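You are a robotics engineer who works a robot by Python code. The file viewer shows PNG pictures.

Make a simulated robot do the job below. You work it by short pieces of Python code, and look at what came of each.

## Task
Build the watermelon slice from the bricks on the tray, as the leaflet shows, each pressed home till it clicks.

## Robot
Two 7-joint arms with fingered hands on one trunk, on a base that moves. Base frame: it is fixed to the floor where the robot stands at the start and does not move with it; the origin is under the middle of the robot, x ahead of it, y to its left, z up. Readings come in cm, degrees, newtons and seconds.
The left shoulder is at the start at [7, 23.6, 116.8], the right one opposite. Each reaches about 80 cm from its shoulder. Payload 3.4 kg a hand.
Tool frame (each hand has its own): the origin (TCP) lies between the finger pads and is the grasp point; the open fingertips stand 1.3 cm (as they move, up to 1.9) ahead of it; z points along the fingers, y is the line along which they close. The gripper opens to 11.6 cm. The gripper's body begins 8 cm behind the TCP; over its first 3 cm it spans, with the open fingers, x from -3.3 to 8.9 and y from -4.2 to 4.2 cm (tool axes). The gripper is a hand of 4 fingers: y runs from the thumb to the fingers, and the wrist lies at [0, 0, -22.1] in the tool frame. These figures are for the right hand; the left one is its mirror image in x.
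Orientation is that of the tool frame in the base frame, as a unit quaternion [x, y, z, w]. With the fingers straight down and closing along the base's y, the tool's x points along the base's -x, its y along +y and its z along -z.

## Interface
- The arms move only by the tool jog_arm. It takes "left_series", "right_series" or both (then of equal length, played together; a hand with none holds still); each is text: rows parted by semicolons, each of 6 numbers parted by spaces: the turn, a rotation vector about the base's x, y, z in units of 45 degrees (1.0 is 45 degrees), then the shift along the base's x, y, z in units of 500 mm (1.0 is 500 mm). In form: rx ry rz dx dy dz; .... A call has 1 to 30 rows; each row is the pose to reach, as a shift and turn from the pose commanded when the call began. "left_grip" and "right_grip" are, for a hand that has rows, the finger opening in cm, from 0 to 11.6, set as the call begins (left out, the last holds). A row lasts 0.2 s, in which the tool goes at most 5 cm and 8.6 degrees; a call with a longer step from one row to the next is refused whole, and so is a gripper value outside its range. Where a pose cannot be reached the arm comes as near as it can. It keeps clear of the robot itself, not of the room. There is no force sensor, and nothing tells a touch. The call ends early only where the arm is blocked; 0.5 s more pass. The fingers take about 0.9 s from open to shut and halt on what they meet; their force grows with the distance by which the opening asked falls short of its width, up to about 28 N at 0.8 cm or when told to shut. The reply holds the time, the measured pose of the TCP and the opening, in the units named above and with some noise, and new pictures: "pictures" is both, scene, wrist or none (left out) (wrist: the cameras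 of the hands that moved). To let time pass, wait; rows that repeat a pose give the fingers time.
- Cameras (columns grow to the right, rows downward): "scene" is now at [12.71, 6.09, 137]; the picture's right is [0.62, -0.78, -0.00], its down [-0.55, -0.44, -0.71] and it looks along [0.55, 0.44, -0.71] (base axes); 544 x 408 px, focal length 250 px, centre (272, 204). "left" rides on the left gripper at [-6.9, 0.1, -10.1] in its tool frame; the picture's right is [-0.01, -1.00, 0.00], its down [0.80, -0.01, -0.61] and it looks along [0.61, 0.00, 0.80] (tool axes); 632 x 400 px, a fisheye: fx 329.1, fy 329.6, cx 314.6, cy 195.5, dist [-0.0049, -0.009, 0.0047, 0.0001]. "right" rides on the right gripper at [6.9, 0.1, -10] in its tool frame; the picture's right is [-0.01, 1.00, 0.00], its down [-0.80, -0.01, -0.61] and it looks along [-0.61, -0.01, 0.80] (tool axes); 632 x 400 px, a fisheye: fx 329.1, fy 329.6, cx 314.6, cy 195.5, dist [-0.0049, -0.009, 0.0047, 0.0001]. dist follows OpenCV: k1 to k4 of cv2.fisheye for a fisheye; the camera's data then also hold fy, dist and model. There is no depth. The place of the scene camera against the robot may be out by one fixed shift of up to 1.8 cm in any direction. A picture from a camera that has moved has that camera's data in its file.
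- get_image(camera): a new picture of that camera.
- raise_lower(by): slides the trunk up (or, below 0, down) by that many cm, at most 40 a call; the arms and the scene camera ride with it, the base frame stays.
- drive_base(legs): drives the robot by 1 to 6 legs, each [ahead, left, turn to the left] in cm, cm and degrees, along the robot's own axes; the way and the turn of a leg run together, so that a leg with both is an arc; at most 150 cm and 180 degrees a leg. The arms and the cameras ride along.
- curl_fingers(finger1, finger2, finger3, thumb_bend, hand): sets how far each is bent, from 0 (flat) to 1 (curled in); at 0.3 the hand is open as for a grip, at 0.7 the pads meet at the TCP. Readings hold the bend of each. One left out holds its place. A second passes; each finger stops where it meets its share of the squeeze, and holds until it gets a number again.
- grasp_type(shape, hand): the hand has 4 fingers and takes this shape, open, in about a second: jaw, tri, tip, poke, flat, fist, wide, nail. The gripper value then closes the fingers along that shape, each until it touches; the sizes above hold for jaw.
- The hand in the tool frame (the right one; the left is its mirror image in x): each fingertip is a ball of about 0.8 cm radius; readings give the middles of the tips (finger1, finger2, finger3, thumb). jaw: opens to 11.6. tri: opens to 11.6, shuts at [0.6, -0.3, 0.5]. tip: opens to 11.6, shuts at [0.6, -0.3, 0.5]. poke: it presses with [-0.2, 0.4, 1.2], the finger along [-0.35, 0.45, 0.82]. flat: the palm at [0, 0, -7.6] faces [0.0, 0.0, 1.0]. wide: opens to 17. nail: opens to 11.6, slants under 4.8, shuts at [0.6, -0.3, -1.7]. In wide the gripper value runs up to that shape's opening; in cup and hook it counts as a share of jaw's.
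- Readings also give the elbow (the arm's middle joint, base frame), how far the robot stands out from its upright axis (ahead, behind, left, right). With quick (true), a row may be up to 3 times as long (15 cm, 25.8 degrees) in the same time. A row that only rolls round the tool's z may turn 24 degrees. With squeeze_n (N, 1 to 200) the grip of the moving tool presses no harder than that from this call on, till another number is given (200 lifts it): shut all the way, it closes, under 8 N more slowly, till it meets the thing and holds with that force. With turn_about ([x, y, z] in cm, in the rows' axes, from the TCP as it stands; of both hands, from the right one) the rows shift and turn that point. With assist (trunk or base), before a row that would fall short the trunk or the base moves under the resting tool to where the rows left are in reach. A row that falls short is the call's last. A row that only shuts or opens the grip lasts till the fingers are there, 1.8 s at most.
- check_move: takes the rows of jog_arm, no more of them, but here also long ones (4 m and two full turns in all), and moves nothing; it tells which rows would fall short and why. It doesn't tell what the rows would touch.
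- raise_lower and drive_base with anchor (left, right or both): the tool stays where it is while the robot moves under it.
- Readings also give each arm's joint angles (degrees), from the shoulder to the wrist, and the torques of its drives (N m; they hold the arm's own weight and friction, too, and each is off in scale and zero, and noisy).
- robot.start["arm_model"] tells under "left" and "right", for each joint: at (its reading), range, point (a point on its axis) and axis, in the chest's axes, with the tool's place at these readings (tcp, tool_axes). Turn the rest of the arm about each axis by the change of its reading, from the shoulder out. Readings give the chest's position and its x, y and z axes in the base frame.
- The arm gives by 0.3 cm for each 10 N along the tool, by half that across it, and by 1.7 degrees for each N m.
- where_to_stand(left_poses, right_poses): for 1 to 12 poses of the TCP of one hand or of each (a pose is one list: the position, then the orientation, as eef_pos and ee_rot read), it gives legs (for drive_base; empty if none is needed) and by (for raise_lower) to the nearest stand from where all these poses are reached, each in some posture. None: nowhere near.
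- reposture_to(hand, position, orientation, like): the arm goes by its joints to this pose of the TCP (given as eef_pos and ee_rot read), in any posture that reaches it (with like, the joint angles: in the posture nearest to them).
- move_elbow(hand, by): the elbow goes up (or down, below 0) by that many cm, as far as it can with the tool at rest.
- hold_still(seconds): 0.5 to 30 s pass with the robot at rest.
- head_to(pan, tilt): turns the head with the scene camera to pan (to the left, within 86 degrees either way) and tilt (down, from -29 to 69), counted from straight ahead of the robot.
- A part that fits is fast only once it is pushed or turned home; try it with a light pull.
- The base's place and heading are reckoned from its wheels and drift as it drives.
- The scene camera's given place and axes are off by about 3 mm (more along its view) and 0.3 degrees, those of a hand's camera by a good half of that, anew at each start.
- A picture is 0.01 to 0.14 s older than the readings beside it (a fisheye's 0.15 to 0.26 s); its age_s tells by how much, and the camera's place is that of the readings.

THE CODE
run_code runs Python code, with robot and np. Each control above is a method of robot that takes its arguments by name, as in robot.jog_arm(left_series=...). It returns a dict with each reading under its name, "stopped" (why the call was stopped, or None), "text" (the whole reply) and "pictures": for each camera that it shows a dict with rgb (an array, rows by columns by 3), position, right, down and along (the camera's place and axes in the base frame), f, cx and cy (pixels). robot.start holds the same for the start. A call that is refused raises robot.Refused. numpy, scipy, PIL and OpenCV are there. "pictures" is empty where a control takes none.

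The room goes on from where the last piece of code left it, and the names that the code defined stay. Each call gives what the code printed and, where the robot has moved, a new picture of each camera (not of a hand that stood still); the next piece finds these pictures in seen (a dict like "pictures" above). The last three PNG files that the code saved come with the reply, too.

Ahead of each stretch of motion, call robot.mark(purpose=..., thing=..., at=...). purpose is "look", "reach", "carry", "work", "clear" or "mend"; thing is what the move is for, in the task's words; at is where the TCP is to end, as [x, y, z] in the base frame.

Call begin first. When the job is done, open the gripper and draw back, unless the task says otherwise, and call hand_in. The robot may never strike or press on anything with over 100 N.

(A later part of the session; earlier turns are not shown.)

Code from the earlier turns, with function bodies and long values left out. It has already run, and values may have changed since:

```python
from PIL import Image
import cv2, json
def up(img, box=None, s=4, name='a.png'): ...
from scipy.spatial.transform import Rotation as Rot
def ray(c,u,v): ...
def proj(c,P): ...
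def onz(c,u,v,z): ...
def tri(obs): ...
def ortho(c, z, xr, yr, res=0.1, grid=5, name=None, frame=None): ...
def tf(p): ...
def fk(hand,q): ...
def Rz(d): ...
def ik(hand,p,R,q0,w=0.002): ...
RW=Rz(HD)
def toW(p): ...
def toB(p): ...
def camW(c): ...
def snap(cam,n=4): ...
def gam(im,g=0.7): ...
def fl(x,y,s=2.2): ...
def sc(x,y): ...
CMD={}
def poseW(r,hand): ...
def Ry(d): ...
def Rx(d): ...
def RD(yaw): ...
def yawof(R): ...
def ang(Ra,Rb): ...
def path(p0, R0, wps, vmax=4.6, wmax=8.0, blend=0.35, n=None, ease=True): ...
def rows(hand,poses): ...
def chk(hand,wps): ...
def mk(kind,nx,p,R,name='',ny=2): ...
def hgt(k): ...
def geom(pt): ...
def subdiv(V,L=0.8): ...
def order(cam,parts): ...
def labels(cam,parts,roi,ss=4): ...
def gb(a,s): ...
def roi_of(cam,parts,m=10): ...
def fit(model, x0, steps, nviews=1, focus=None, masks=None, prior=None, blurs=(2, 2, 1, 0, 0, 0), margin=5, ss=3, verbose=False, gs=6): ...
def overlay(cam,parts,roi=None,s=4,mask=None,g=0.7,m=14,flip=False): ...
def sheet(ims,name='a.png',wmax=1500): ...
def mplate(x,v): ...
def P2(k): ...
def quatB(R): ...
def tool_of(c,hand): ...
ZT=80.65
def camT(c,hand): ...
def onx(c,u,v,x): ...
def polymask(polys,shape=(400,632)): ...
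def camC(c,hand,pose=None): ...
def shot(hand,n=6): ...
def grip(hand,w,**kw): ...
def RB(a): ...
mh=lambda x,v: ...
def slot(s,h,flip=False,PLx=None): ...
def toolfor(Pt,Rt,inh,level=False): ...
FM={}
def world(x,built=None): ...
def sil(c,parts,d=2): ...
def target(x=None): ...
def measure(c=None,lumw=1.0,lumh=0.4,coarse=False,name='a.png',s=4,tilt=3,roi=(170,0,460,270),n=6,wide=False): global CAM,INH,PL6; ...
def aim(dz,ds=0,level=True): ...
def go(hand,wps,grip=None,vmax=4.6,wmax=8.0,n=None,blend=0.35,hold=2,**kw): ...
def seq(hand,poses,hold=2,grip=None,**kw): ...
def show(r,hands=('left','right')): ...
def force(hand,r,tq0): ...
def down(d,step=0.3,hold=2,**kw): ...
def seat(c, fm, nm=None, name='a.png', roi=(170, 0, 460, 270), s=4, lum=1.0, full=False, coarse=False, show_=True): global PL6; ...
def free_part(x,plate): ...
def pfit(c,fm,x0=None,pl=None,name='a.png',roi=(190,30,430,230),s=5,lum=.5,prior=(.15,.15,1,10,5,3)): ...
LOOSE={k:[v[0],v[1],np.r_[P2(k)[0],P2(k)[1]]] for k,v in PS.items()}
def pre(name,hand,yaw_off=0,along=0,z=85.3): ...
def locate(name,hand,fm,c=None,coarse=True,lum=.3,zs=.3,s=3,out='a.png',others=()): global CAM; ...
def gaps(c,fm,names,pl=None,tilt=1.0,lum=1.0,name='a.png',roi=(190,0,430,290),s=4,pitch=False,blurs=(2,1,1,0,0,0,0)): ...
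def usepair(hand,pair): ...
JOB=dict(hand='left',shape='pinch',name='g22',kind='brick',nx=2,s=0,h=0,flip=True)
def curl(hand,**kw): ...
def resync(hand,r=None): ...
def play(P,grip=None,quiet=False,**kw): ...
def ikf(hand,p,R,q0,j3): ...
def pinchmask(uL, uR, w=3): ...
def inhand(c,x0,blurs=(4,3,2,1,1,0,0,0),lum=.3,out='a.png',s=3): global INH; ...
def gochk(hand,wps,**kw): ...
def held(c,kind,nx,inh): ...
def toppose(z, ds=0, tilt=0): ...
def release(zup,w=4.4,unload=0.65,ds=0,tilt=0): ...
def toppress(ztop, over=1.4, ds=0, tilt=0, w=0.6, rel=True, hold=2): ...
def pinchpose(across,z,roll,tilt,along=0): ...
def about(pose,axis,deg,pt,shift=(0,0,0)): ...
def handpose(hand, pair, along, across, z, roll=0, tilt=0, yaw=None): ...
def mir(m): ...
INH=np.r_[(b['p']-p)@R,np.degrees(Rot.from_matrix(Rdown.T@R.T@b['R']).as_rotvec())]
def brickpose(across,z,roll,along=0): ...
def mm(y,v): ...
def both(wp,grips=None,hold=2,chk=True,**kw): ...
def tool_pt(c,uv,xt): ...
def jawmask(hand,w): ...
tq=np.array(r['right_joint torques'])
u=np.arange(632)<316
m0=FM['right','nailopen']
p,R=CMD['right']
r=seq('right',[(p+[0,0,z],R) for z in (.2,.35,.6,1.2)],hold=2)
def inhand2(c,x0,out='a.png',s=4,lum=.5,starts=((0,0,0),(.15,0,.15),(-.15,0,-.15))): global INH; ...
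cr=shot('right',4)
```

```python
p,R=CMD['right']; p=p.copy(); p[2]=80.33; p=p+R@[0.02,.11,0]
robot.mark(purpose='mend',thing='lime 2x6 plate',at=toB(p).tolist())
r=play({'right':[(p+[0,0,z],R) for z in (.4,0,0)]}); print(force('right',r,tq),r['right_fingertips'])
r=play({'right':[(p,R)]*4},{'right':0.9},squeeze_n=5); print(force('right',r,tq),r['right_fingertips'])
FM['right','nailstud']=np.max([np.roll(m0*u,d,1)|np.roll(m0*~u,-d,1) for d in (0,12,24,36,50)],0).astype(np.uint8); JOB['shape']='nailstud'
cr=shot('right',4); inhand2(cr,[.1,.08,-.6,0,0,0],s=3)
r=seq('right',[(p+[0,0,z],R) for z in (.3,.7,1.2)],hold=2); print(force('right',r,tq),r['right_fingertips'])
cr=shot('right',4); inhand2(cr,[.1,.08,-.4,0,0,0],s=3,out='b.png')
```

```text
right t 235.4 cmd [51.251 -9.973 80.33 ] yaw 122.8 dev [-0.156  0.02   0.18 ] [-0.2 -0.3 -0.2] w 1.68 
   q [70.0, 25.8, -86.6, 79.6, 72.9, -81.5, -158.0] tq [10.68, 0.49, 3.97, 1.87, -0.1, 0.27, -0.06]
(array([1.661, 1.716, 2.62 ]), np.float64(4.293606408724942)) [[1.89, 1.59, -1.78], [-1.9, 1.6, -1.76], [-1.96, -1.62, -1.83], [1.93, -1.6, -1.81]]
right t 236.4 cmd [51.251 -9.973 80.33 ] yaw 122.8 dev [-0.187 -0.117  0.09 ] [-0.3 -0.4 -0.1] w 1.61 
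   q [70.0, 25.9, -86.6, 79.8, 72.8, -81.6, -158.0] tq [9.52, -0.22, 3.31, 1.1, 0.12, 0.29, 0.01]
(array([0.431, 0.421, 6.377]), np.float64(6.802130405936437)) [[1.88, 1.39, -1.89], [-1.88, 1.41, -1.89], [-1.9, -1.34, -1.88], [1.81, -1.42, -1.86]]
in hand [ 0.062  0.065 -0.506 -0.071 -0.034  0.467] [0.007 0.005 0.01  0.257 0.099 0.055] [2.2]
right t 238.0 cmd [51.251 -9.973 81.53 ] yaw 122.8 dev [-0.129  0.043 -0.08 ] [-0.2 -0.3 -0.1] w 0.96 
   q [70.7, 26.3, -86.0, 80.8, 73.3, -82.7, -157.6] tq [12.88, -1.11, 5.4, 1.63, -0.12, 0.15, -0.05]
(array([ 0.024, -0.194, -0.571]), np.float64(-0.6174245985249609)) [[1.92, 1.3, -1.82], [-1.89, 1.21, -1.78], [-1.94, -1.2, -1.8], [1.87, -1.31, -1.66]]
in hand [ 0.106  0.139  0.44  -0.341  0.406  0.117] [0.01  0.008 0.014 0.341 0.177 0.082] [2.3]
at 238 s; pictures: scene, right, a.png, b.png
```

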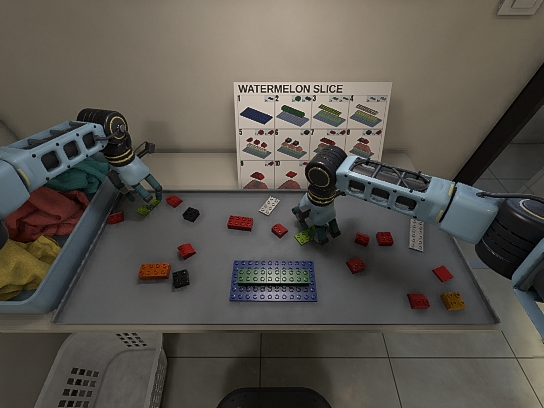

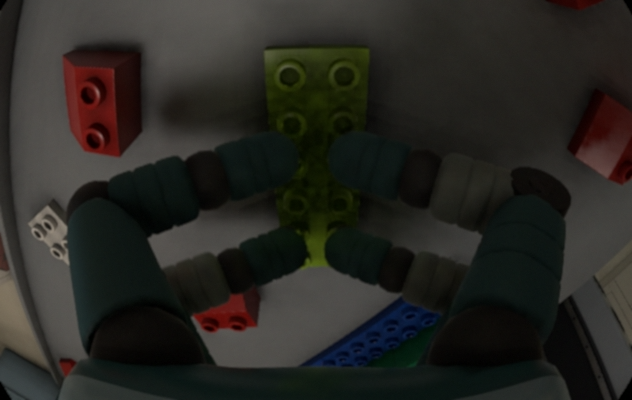

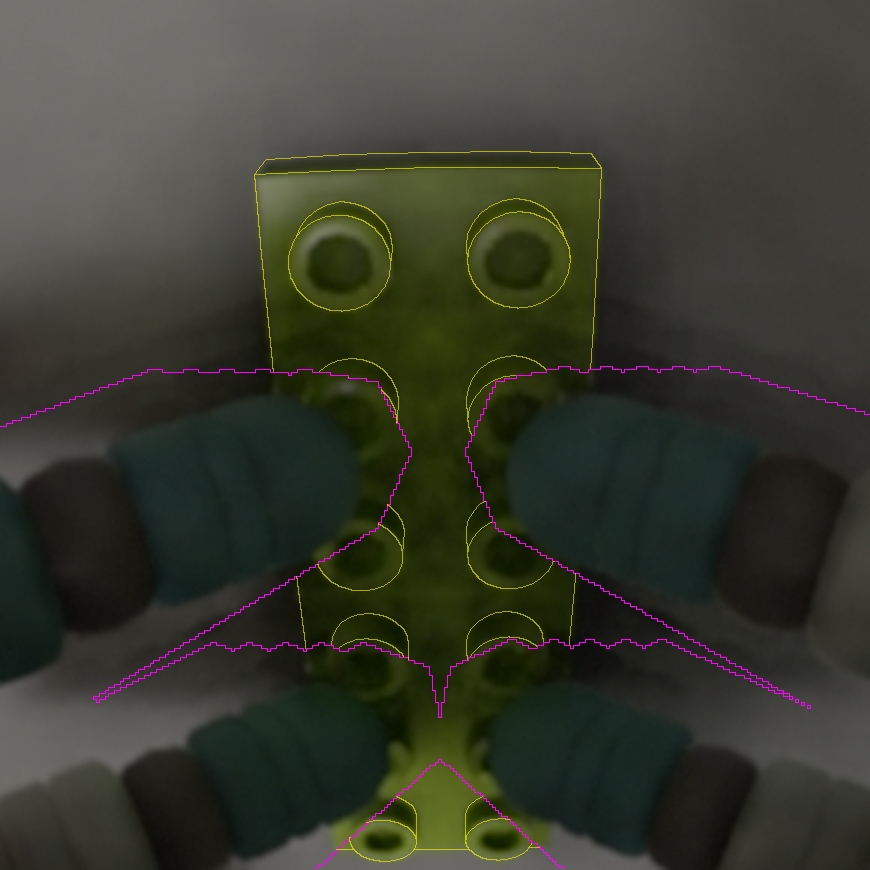

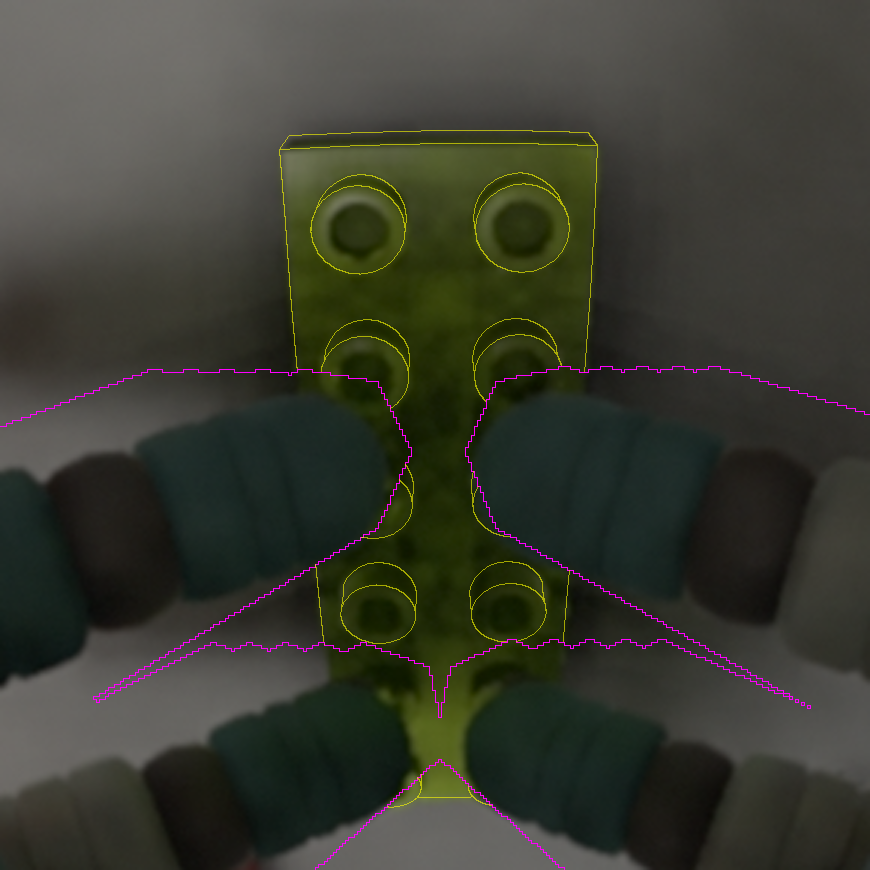

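```python
p,R=CMD['right']; p=p.copy(); p[2]=80.1; p=p+R@[0.0,.04,0]
robot.mark(purpose='mend',thing='lime 2x6 plate',at=toB(p).tolist())
r=play({'right':[(p+[0,0,z],R) for z in (1.4,1.2,.7,.2,0)]},{'right':3.1}); print(force('right',r,tq),r['right_fingertips'])
r=play({'right':[(p,R)]*4+[(p+[0,0,.1],R),(p+[0,0,.2],R),(p+[0,0,.2],R)]},{'right':0.8},squeeze_n=6); print(force('right',r,tq),r['right_fingertips'])
cr=shot('right',4); inhand2(cr,[.1,.08,-.7,0,0,0],s=3)
```

```text
right t 239.8 cmd [51.217 -9.995 80.1  ] yaw 122.8 dev [-0.111 -0.056 -0.03 ] [-0.2 -0.3 -0.2] w 3.03 
   q [69.4, 25.8, -86.6, 79.6, 72.4, -81.3, -158.0] tq [12.66, -0.73, 5.8, 2.03, -0.06, 0.26, 0.04]
(array([ 0.747,  0.12 , -1.313]), np.float64(-0.7690849485218246)) [[1.91, 2.46, -1.69], [-1.83, 2.28, -1.68], [-1.86, -2.33, -1.67], [1.95, -2.3, -1.73]]
right t 242.2 cmd [51.217 -9.995 80.3  ] yaw 122.8 dev [-0.065  0.025  0.1  ] [-0.1  0.1 -0.2] w 0.7 
   q [69.6, 26.0, -86.3, 79.9, 72.8, -81.6, -158.0] tq [11.73, -0.15, 4.6, 1.55, -0.2, -0.02, -0.01]
(array([0.967, 1.257, 1.017]), np.float64(2.0827139980877427)) [[1.92, 1.0, -1.93], [-1.94, 1.04, -1.87], [-1.87, -1.0, -1.93], [1.94, -1.13, -1.95]]
in hand [ 0.062 -0.141 -0.652 -0.391  0.345 -0.092] [0.009 0.008 0.014 0.364 0.133 0.079] [2.9]
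at 242 s; pictures: scene, right, a.png
```

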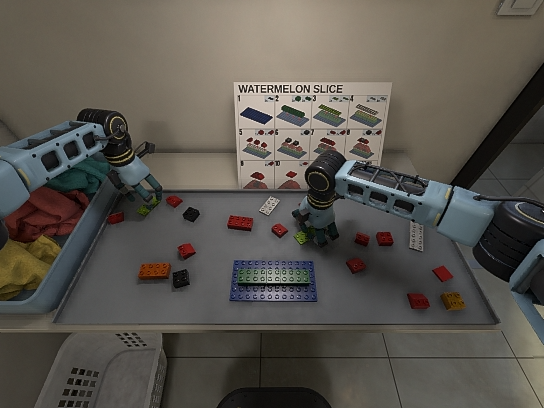

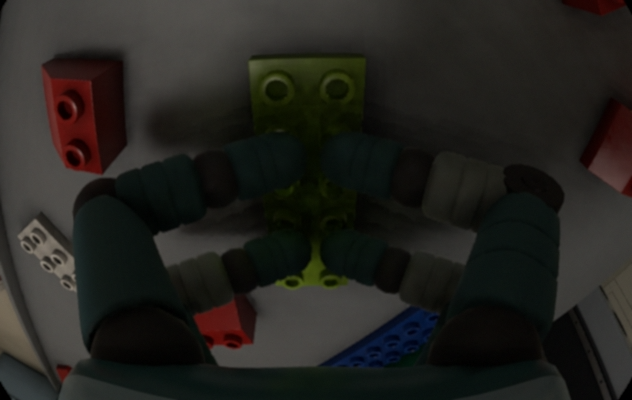

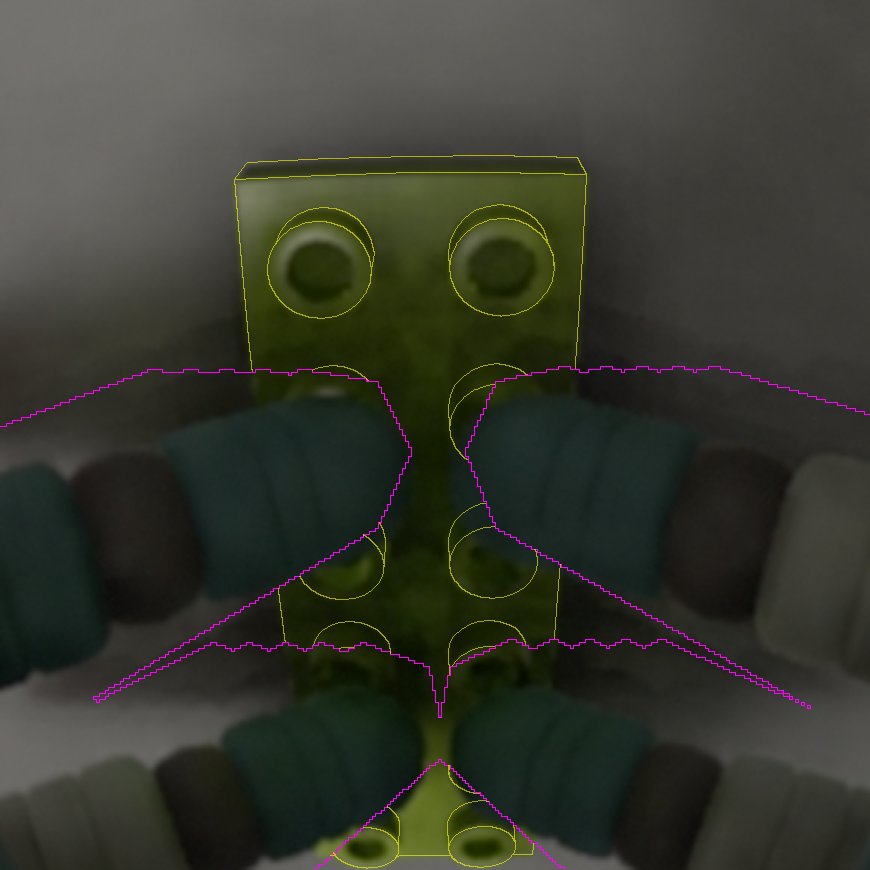

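```python
p,R=CMD['right']
robot.mark(purpose='carry',thing='lime 2x6 plate',at=toB(p+[0,0,1.2]).tolist())
r=seq('right',[(p+[0,0,z],R) for z in (.5,1.2)],hold=3); print(force('right',r,tq),r['right_fingertips'])
cr=shot('right',4); inhand2(cr,[.1,-.1,-.3,0,0,0],s=4,starts=((0,0,0),(0,0,.6),(0,0,-.3)))
```

```text
right t 243.4 cmd [51.217 -9.995 81.5  ] yaw 122.8 dev [-0.052 -0.105  0.07 ] [-0.2 -0.  -0.1] w 0.77 
   q [70.5, 26.5, -85.7, 81.1, 73.2, -82.9, -157.6] tq [13.47, 0.36, 5.54, 1.41, -0.15, 0.14, 0.07]
(array([ 0.161,  2.102, -2.134]), np.float64(-1.3507368485541167)) [[1.88, 1.01, -1.76], [-1.83, 1.07, -1.76], [-1.9, -1.11, -1.8], [1.83, -1.19, -1.85]]
in hand [  0.129  -0.292  -0.096 -11.282   3.313   0.442] [0.012 0.008 0.018 0.375 0.161 0.089] [2.6]
at 243 s; pictures: scene, right, a.png
```

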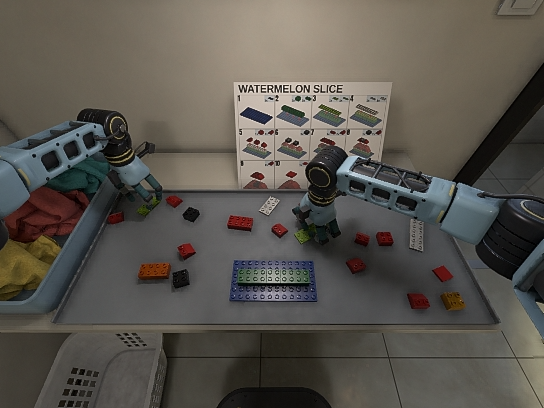

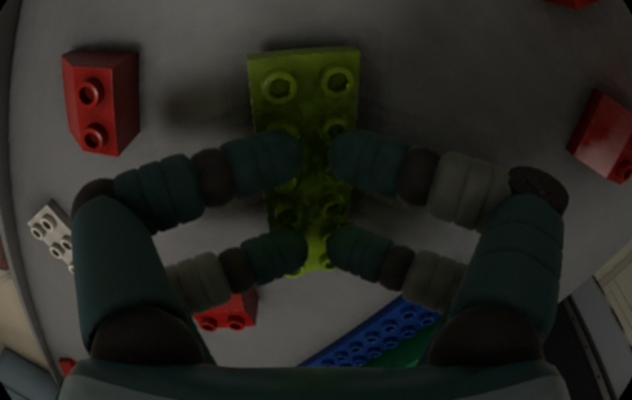

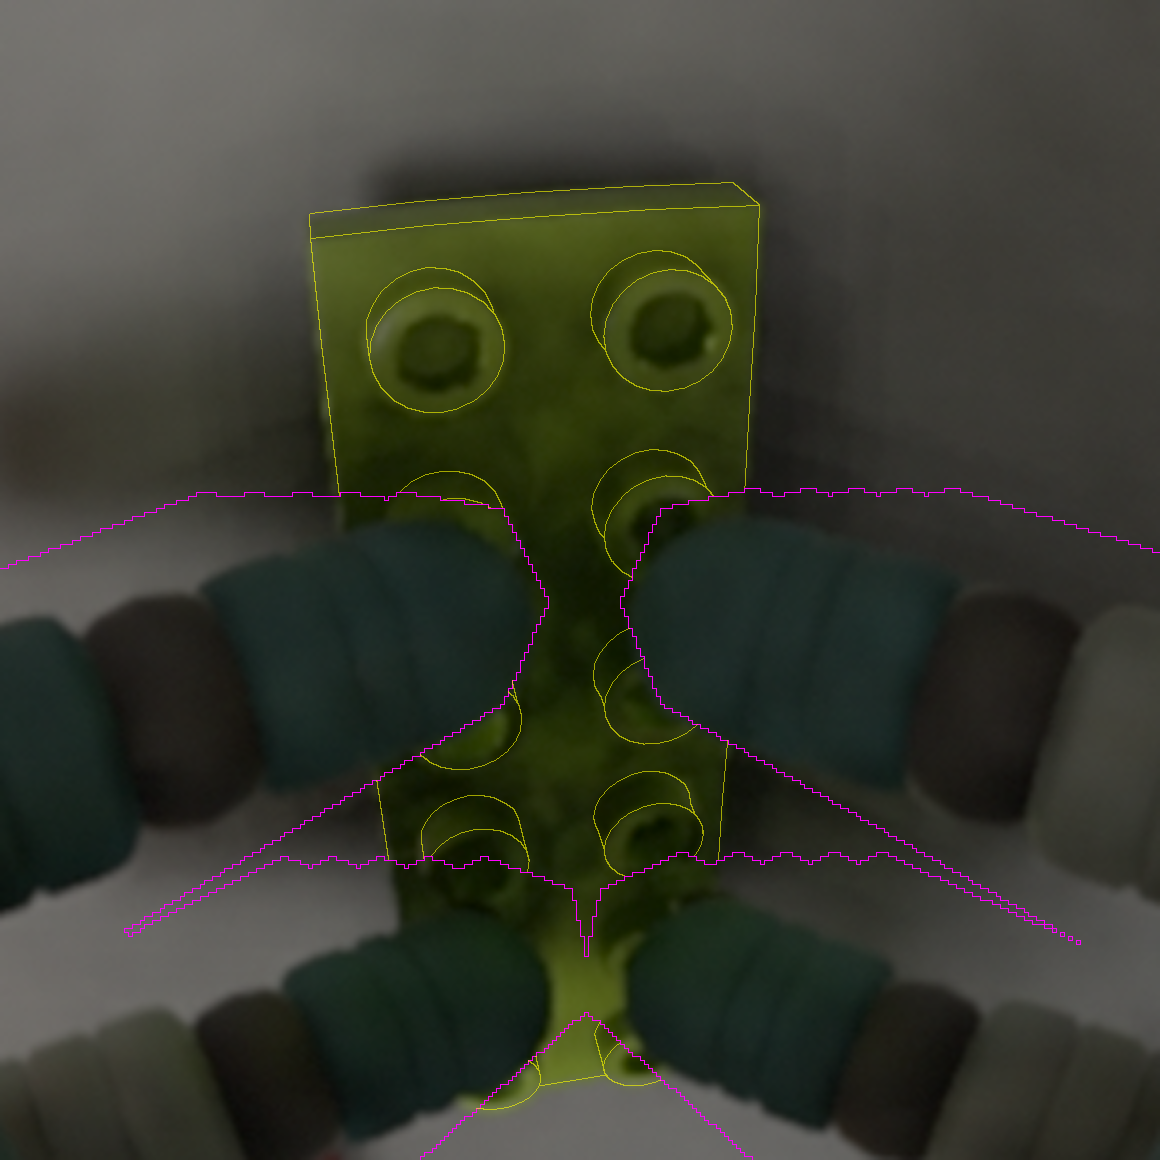

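```python
p,R=CMD['right']
r=seq('right',[(p+[0,0,z],R) for z in (.5,1.2)],hold=3); print(force('right',r,tq),r['right_fingertips'])
cr=shot('right',4); inhand2(cr,INH+[0,0,.3,-3,3,0],s=4,starts=((0,0,0),(0,0,.8),(0,0,-.3)))
```

```text
right t 244.5 cmd [51.217 -9.995 82.7  ] yaw 122.8 dev [-0.145 -0.171  0.   ] [-0.2 -0.  -0.2] w 0.87 
   q [71.4, 26.9, -85.1, 82.2, 73.8, -84.2, -157.2] tq [13.34, -0.55, 5.71, 1.57, -0.06, 0.17, -0.01]
(array([ 0.085,  0.678, -1.776]), np.float64(-1.5112982155245405)) [[1.97, 1.19, -1.82], [-1.92, 1.24, -1.82], [-1.97, -1.17, -1.79], [1.83, -1.19, -1.85]]
in hand [  0.59   -0.182   0.358 -29.829  15.95    0.197] [0.034 0.017 0.066 0.785 0.548 0.269] [3.0]
at 245 s; pictures: scene, right, a.png
```

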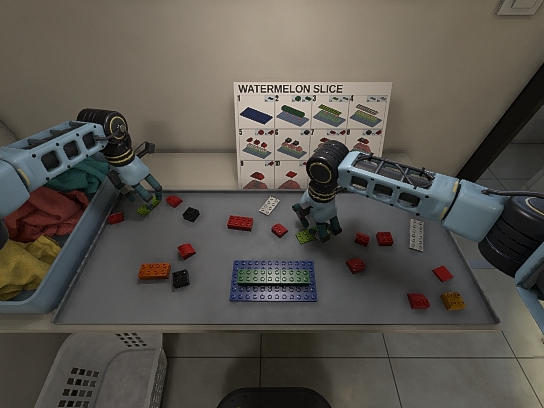

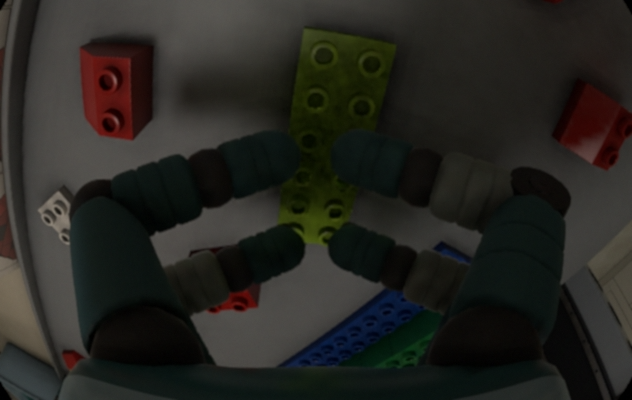

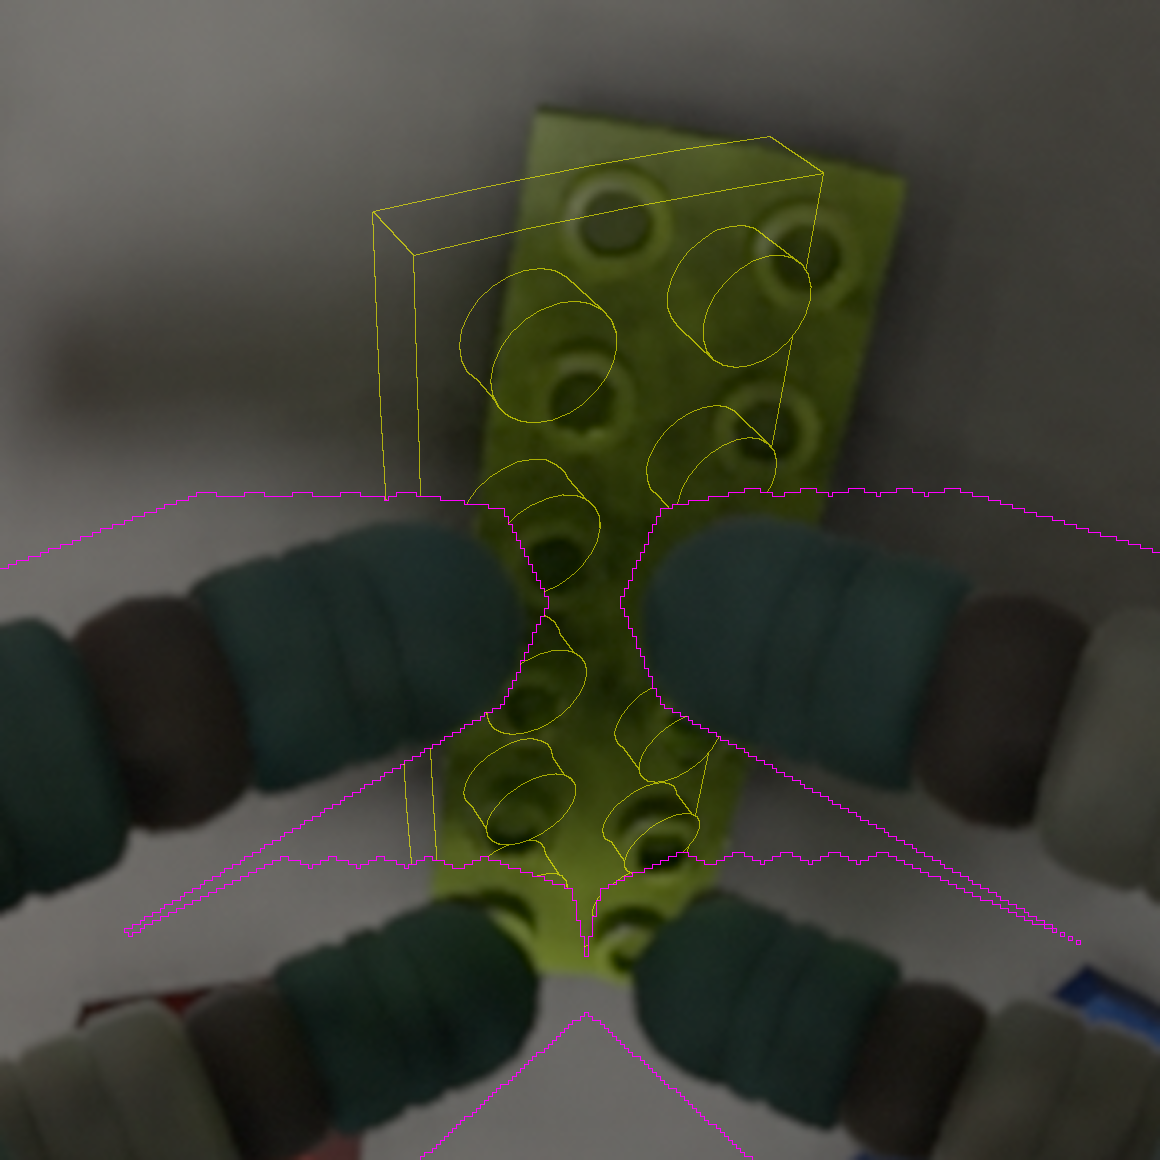

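```python
sc_=snap('scene',12)
im=gam(sc_['rgb'],.6)
A=cv2.resize(im[285:345,40:130],None,fx=10,fy=10,interpolation=cv2.INTER_CUBIC); B=cv2.resize(im[285:345,425:515],None,fx=10,fy=10,interpolation=cv2.INTER_CUBIC)
Image.fromarray(np.vstack([A,B])).save('a.png')
cr=shot('right',8); cl=shot('left',8)
Image.fromarray(np.vstack([gam(cl['rgb'],.55),gam(cr['rgb'],.55)])).resize((1264,1600),Image.BICUBIC).save('b.png')
```

```text
at 245 s; pictures: a.png, b.png
```

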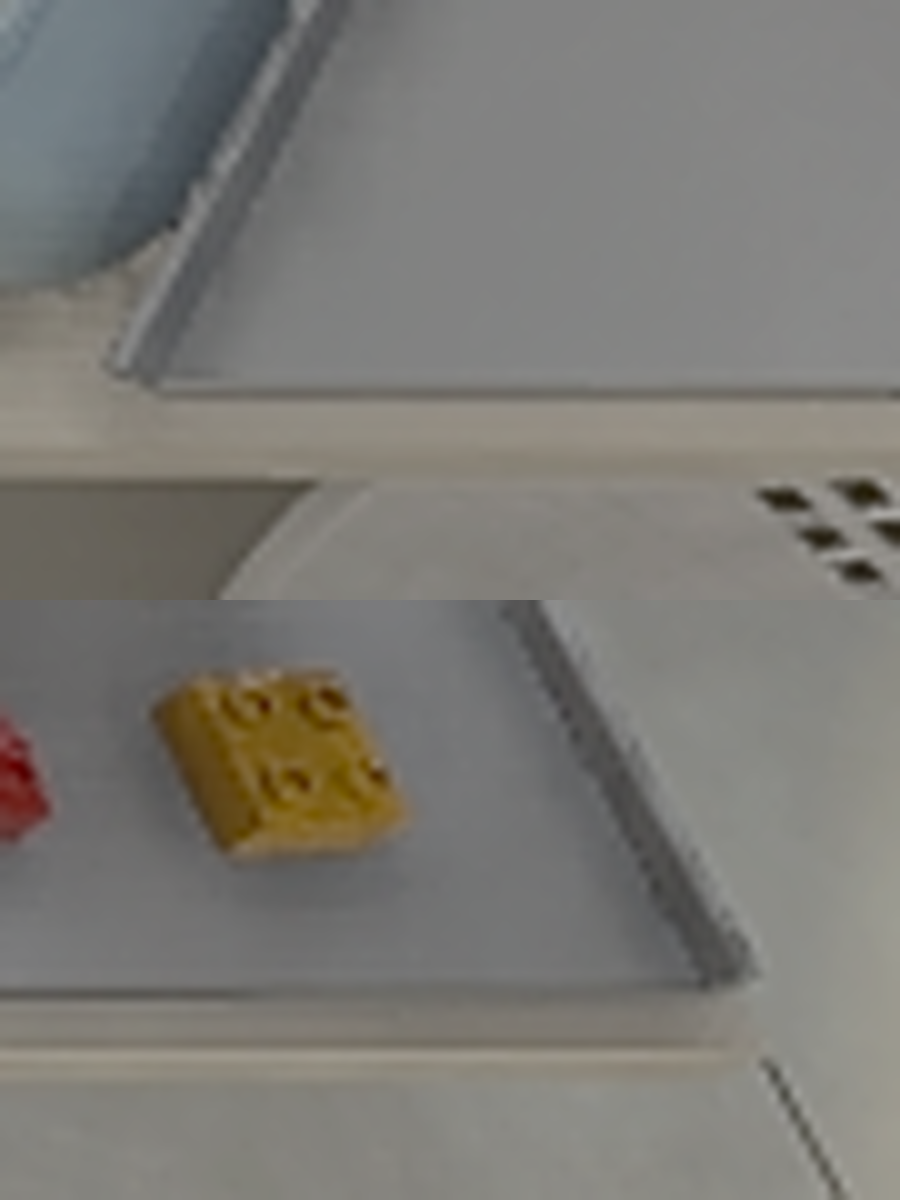

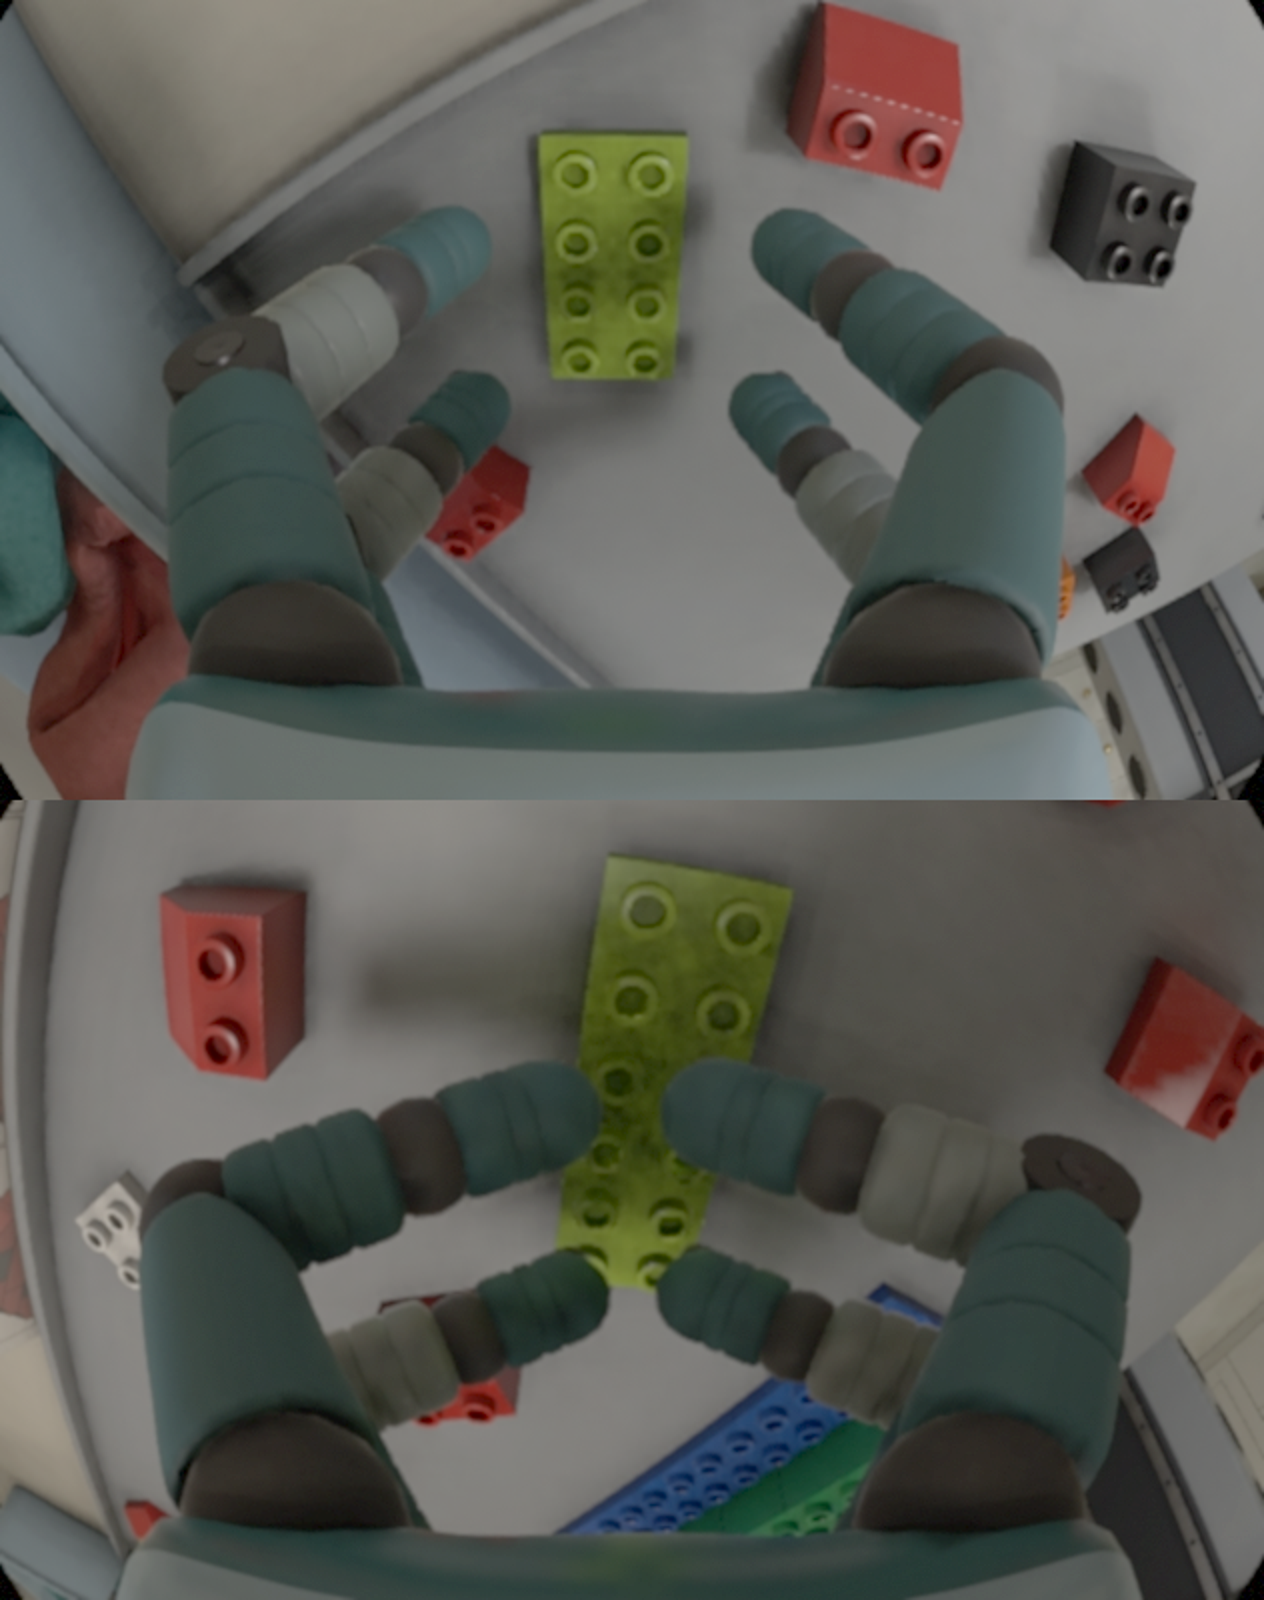

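```python
LOOSE['l6'][2]=np.array([50.9,-10.6,-65.]); x=locate('l6','right',FM['right','nailstud'],cr,coarse=True,out='a.png',zs=1)
cs=sc_
for nm,uv in (('tray edge',(272,323.8)),('table edge',(272,329.3))): print(nm,onz(cs,*uv,ZT),onz(cs,*uv,ZT-.5))
p,R=CMD['right']; y0=yawof(R); y1=x[2]+360-360   # tool yaw = camera azimuth-180
print(y0,y1)
P=[(p+[0,0,3],RD(y)) for y in np.linspace(y0,y1,10)[1:]]
Q=P+[(np.array([50,-13,82.1]),RD(-130)),(np.array([47,-13.7,82.1]),RD(-180)),(np.array([32,-13.7,82.1]),RD(-180)),(np.array([25,-13.7,81.4]),RD(-180))]
print(robot.check_move(right_series=rows('right',Q))['text'])
```

```text
locate l6 [ 51.002 -10.56  -66.781  81.046] moved [ 0.102  0.04  -1.781] [1.5]
tray edge [28.389  0.186 80.65 ] [28.516  0.186 80.15 ]
table edge [27.346  0.186 80.65 ] [27.464  0.186 80.15 ]
122.78564313356597 -66.78060259549358
right hand would fall short: row 9, 10, 11, 12, 13 (row 9: joint 7 at its end (1 is at the shoulder); short by 0.1 cm and 154.0 degrees; another posture of the arm reaches the last pose; with assist the robot looks for a place from which the rows are in reach)
right fingertips at the last pose, as now bent (base frame): [[46.1, 26.6, 83.2], [42.4, 25.5, 83.2], [41.7, 27.8, 83.2], [45.4, 28.9, 83.2]]
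at 245 s; pictures: scene, a.png
```

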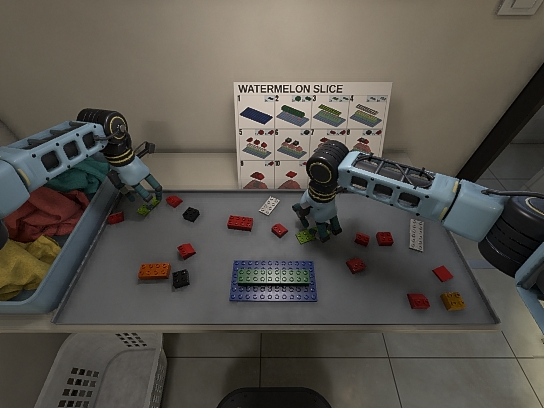

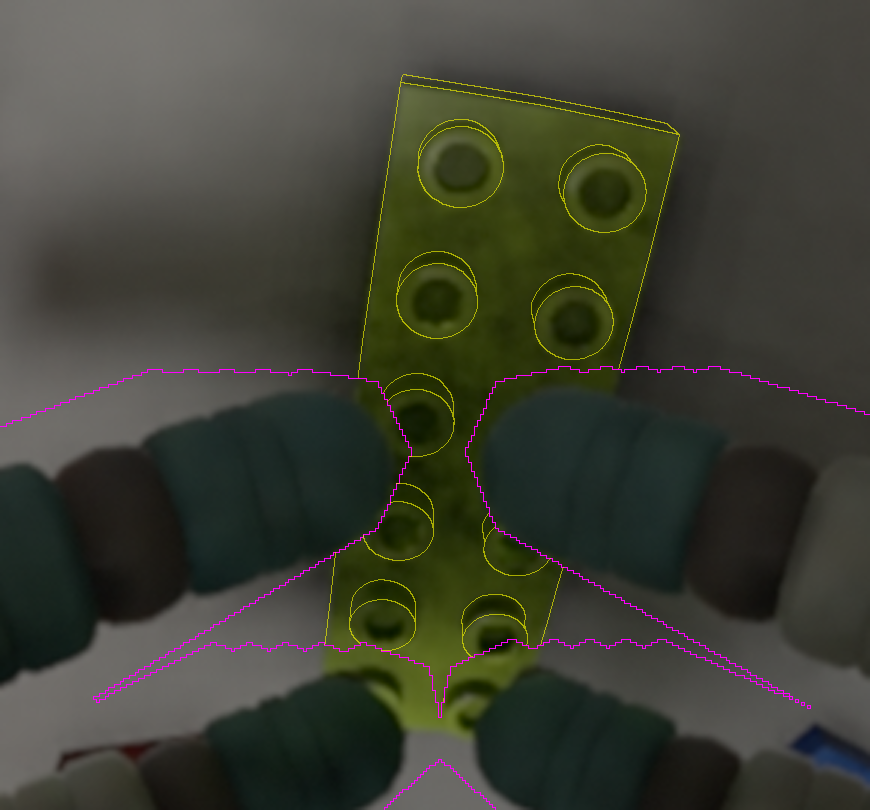

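```python
def rows(hand,P):
    p0,R0=CMD[hand]; out=[]; prev=np.zeros(3)
    for p,R in P:
        v=Rot.from_matrix(R@R0.T).as_rotvec(); n=np.linalg.norm(v)
        if n>1e-6:
            c=[v+v/n*2*np.pi*k for k in (-1,0,1)]; v=min(c,key=lambda w:np.linalg.norm(w-prev))
        prev=v; out.append(' '.join('%.5f'%t for t in np.r_[np.degrees(RW@v)/45,RW@(p-p0)/50]))
    return '; '.join(out)
print(RW, toB(np.array([1.,0,0]))-toB(np.zeros(3)))
print(robot.check_move(right_series=rows('right',Q))['text'])
```

```text
[[ 0.957 -0.289  0.   ]
 [ 0.289  0.957  0.   ]
 [ 0.     0.     1.   ]] [0.957 0.289 0.   ]
every row is in reach
right fingertips at the last pose, as now bent (base frame): [[46.1, 26.6, 83.2], [42.4, 25.5, 83.2], [41.7, 27.8, 83.2], [45.4, 28.9, 83.2]]
at 245 s; pictures: scene
```

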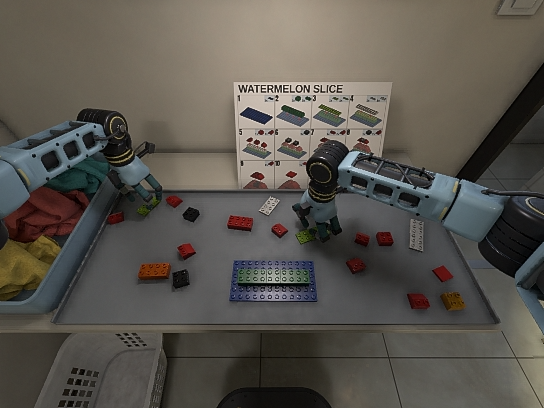

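```python
p,R=CMD['right']; g=pre('l6','right',0,-1.9,83.6)
robot.mark(purpose='reach',thing='lime 2x6 plate',at=toB(g[0]).tolist())
q=g[0].copy(); q[2]=85.7
r=play({'right':[((p+q)/2,R),(q,R)]},quiet=True)
r=robot.grasp_type(shape='jaw',hand='right')
ys=y0+(y1-y0)*np.array([.06,.175,.295,.415,.535,.655,.775,.89,.97,1])
P=[(q,RD(y)) for y in ys]+[(g[0]+[0,0,1],g[1]),g,g,g]
r=play({'right':P},{'right':2.5},squeeze_n=1); tq=np.array(r['right_joint torques'])
FM['right','j25']=jawmask('right',2.3)
cr=shot('right',4); x=locate('l6','right',FM['right','j25'],cr,coarse=True,out='a.png',zs=1)
```

```text
right t 249.3 cmd [50.22  -8.915 83.6  ] yaw -66.8 dev [-0.177 -0.125  0.04 ] [-0.2  0.2 -0.1] w 2.43 
   q [62.0, 24.6, -71.2, 84.7, 64.2, -93.6, 31.9] tq [12.11, -0.48, 5.22, 2.55, -0.08, 0.31, 0.0]
locate l6 [ 50.864  -9.967 -66.877  80.915] moved [-0.138  0.593 -0.096] [1.8]
at 249 s; pictures: scene, right, a.png
```

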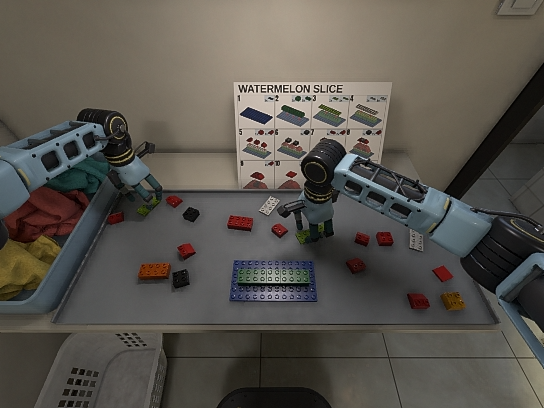

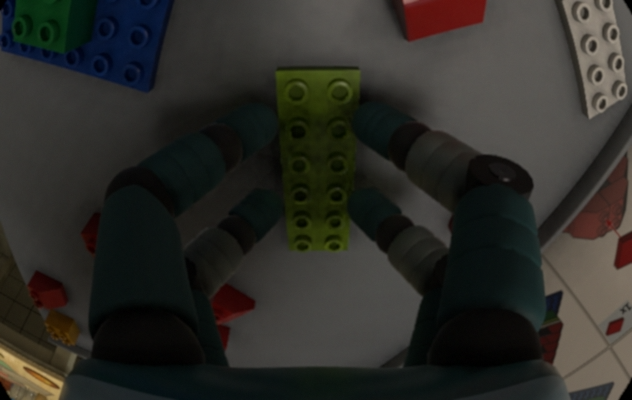

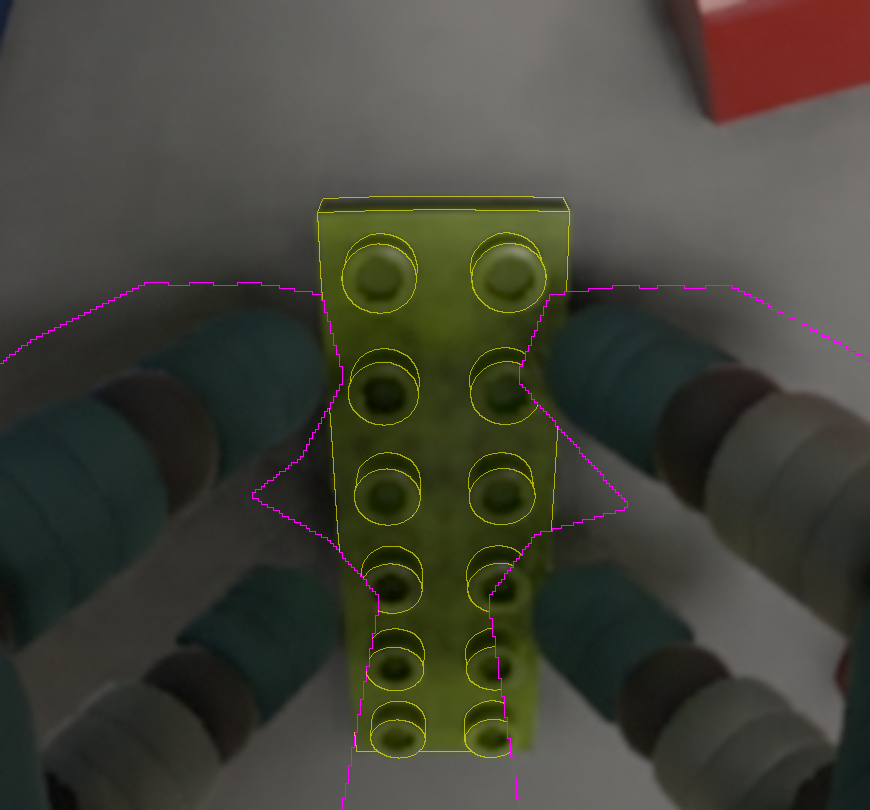

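```python
g=pre('l6','right',0,-1.7,82.03); p,R=g
robot.mark(purpose='carry',thing='lime 2x6 plate',at=toB(np.array([37.0,-13.7,82])).tolist())
r=seq('right',[(p+[0,0,.7],R),(p+[0,0,.15],R),g],hold=1); print(force('right',r,tq),r['right_fingertips'])
JOB['shape']='j25'; cr=shot('right',3); inhand2(cr,[-1.6,.07,1.3,0,0,0],s=3,starts=((0,0,0),))
W=[(np.array([51.5,-12.0,82.02]),RD(-125)),(np.array([50.0,-13.6,82.0]),RD(-179.9)),(np.array([37.0,-13.7,81.97]),RD(-179.9))]
r=go('right',W,vmax=2.6,wmax=8,blend=.3); print(force('right',r,tq),r['right_fingertips'])
cr=shot('right',4); inhand2(cr,INH,s=3,out='b.png',starts=((0,0,0),(-.5,0,0)))
```

```text
right t 250.2 cmd [50.164 -8.505 82.03 ] yaw -66.9 dev [-0.085 -0.107  0.29 ] [-0.2  0.2  0. ] w 2.5 
   q [60.9, 23.6, -71.9, 83.2, 63.0, -92.0, 31.6] tq [9.12, -0.89, 2.71, 1.72, 0.14, 0.22, -0.04]
(array([ 0.613, -1.128,  7.162]), np.float64(7.15205141798012)) [[1.9, 2.08, 0.49], [-1.95, 2.17, 0.46], [-1.9, -2.15, 0.48], [1.83, -2.15, 0.53]]
in hand [-1.618  0.011  1.384  0.083  0.066 -0.129] [0.012 0.005 0.015 0.224 0.122 0.063] [2.2]
right t 255.3 cmd [ 37.   -13.7   81.97] yaw -179.9 dev [-0.068  0.053  0.35 ] [ 0.2 -0.   0.2] w 2.51 
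   q [34.7, 40.7, -55.4, 120.7, 52.3, -102.3, 152.6] tq [5.17, 1.62, 2.72, 2.71, 0.02, 0.15, 0.02]
(array([7.529, 2.532, 8.339]), np.float64(15.004242297246432)) [[1.85, 1.99, 0.52], [-1.88, 1.99, 0.47], [-1.9, -2.15, 0.48], [1.95, -2.16, 0.47]]
in hand [-1.573  0.095  0.334  0.735  5.631  1.374] [0.038 0.011 0.05  0.615 0.36  0.158] [2.9]
at 255 s; pictures: scene, right, a.png, b.png
```

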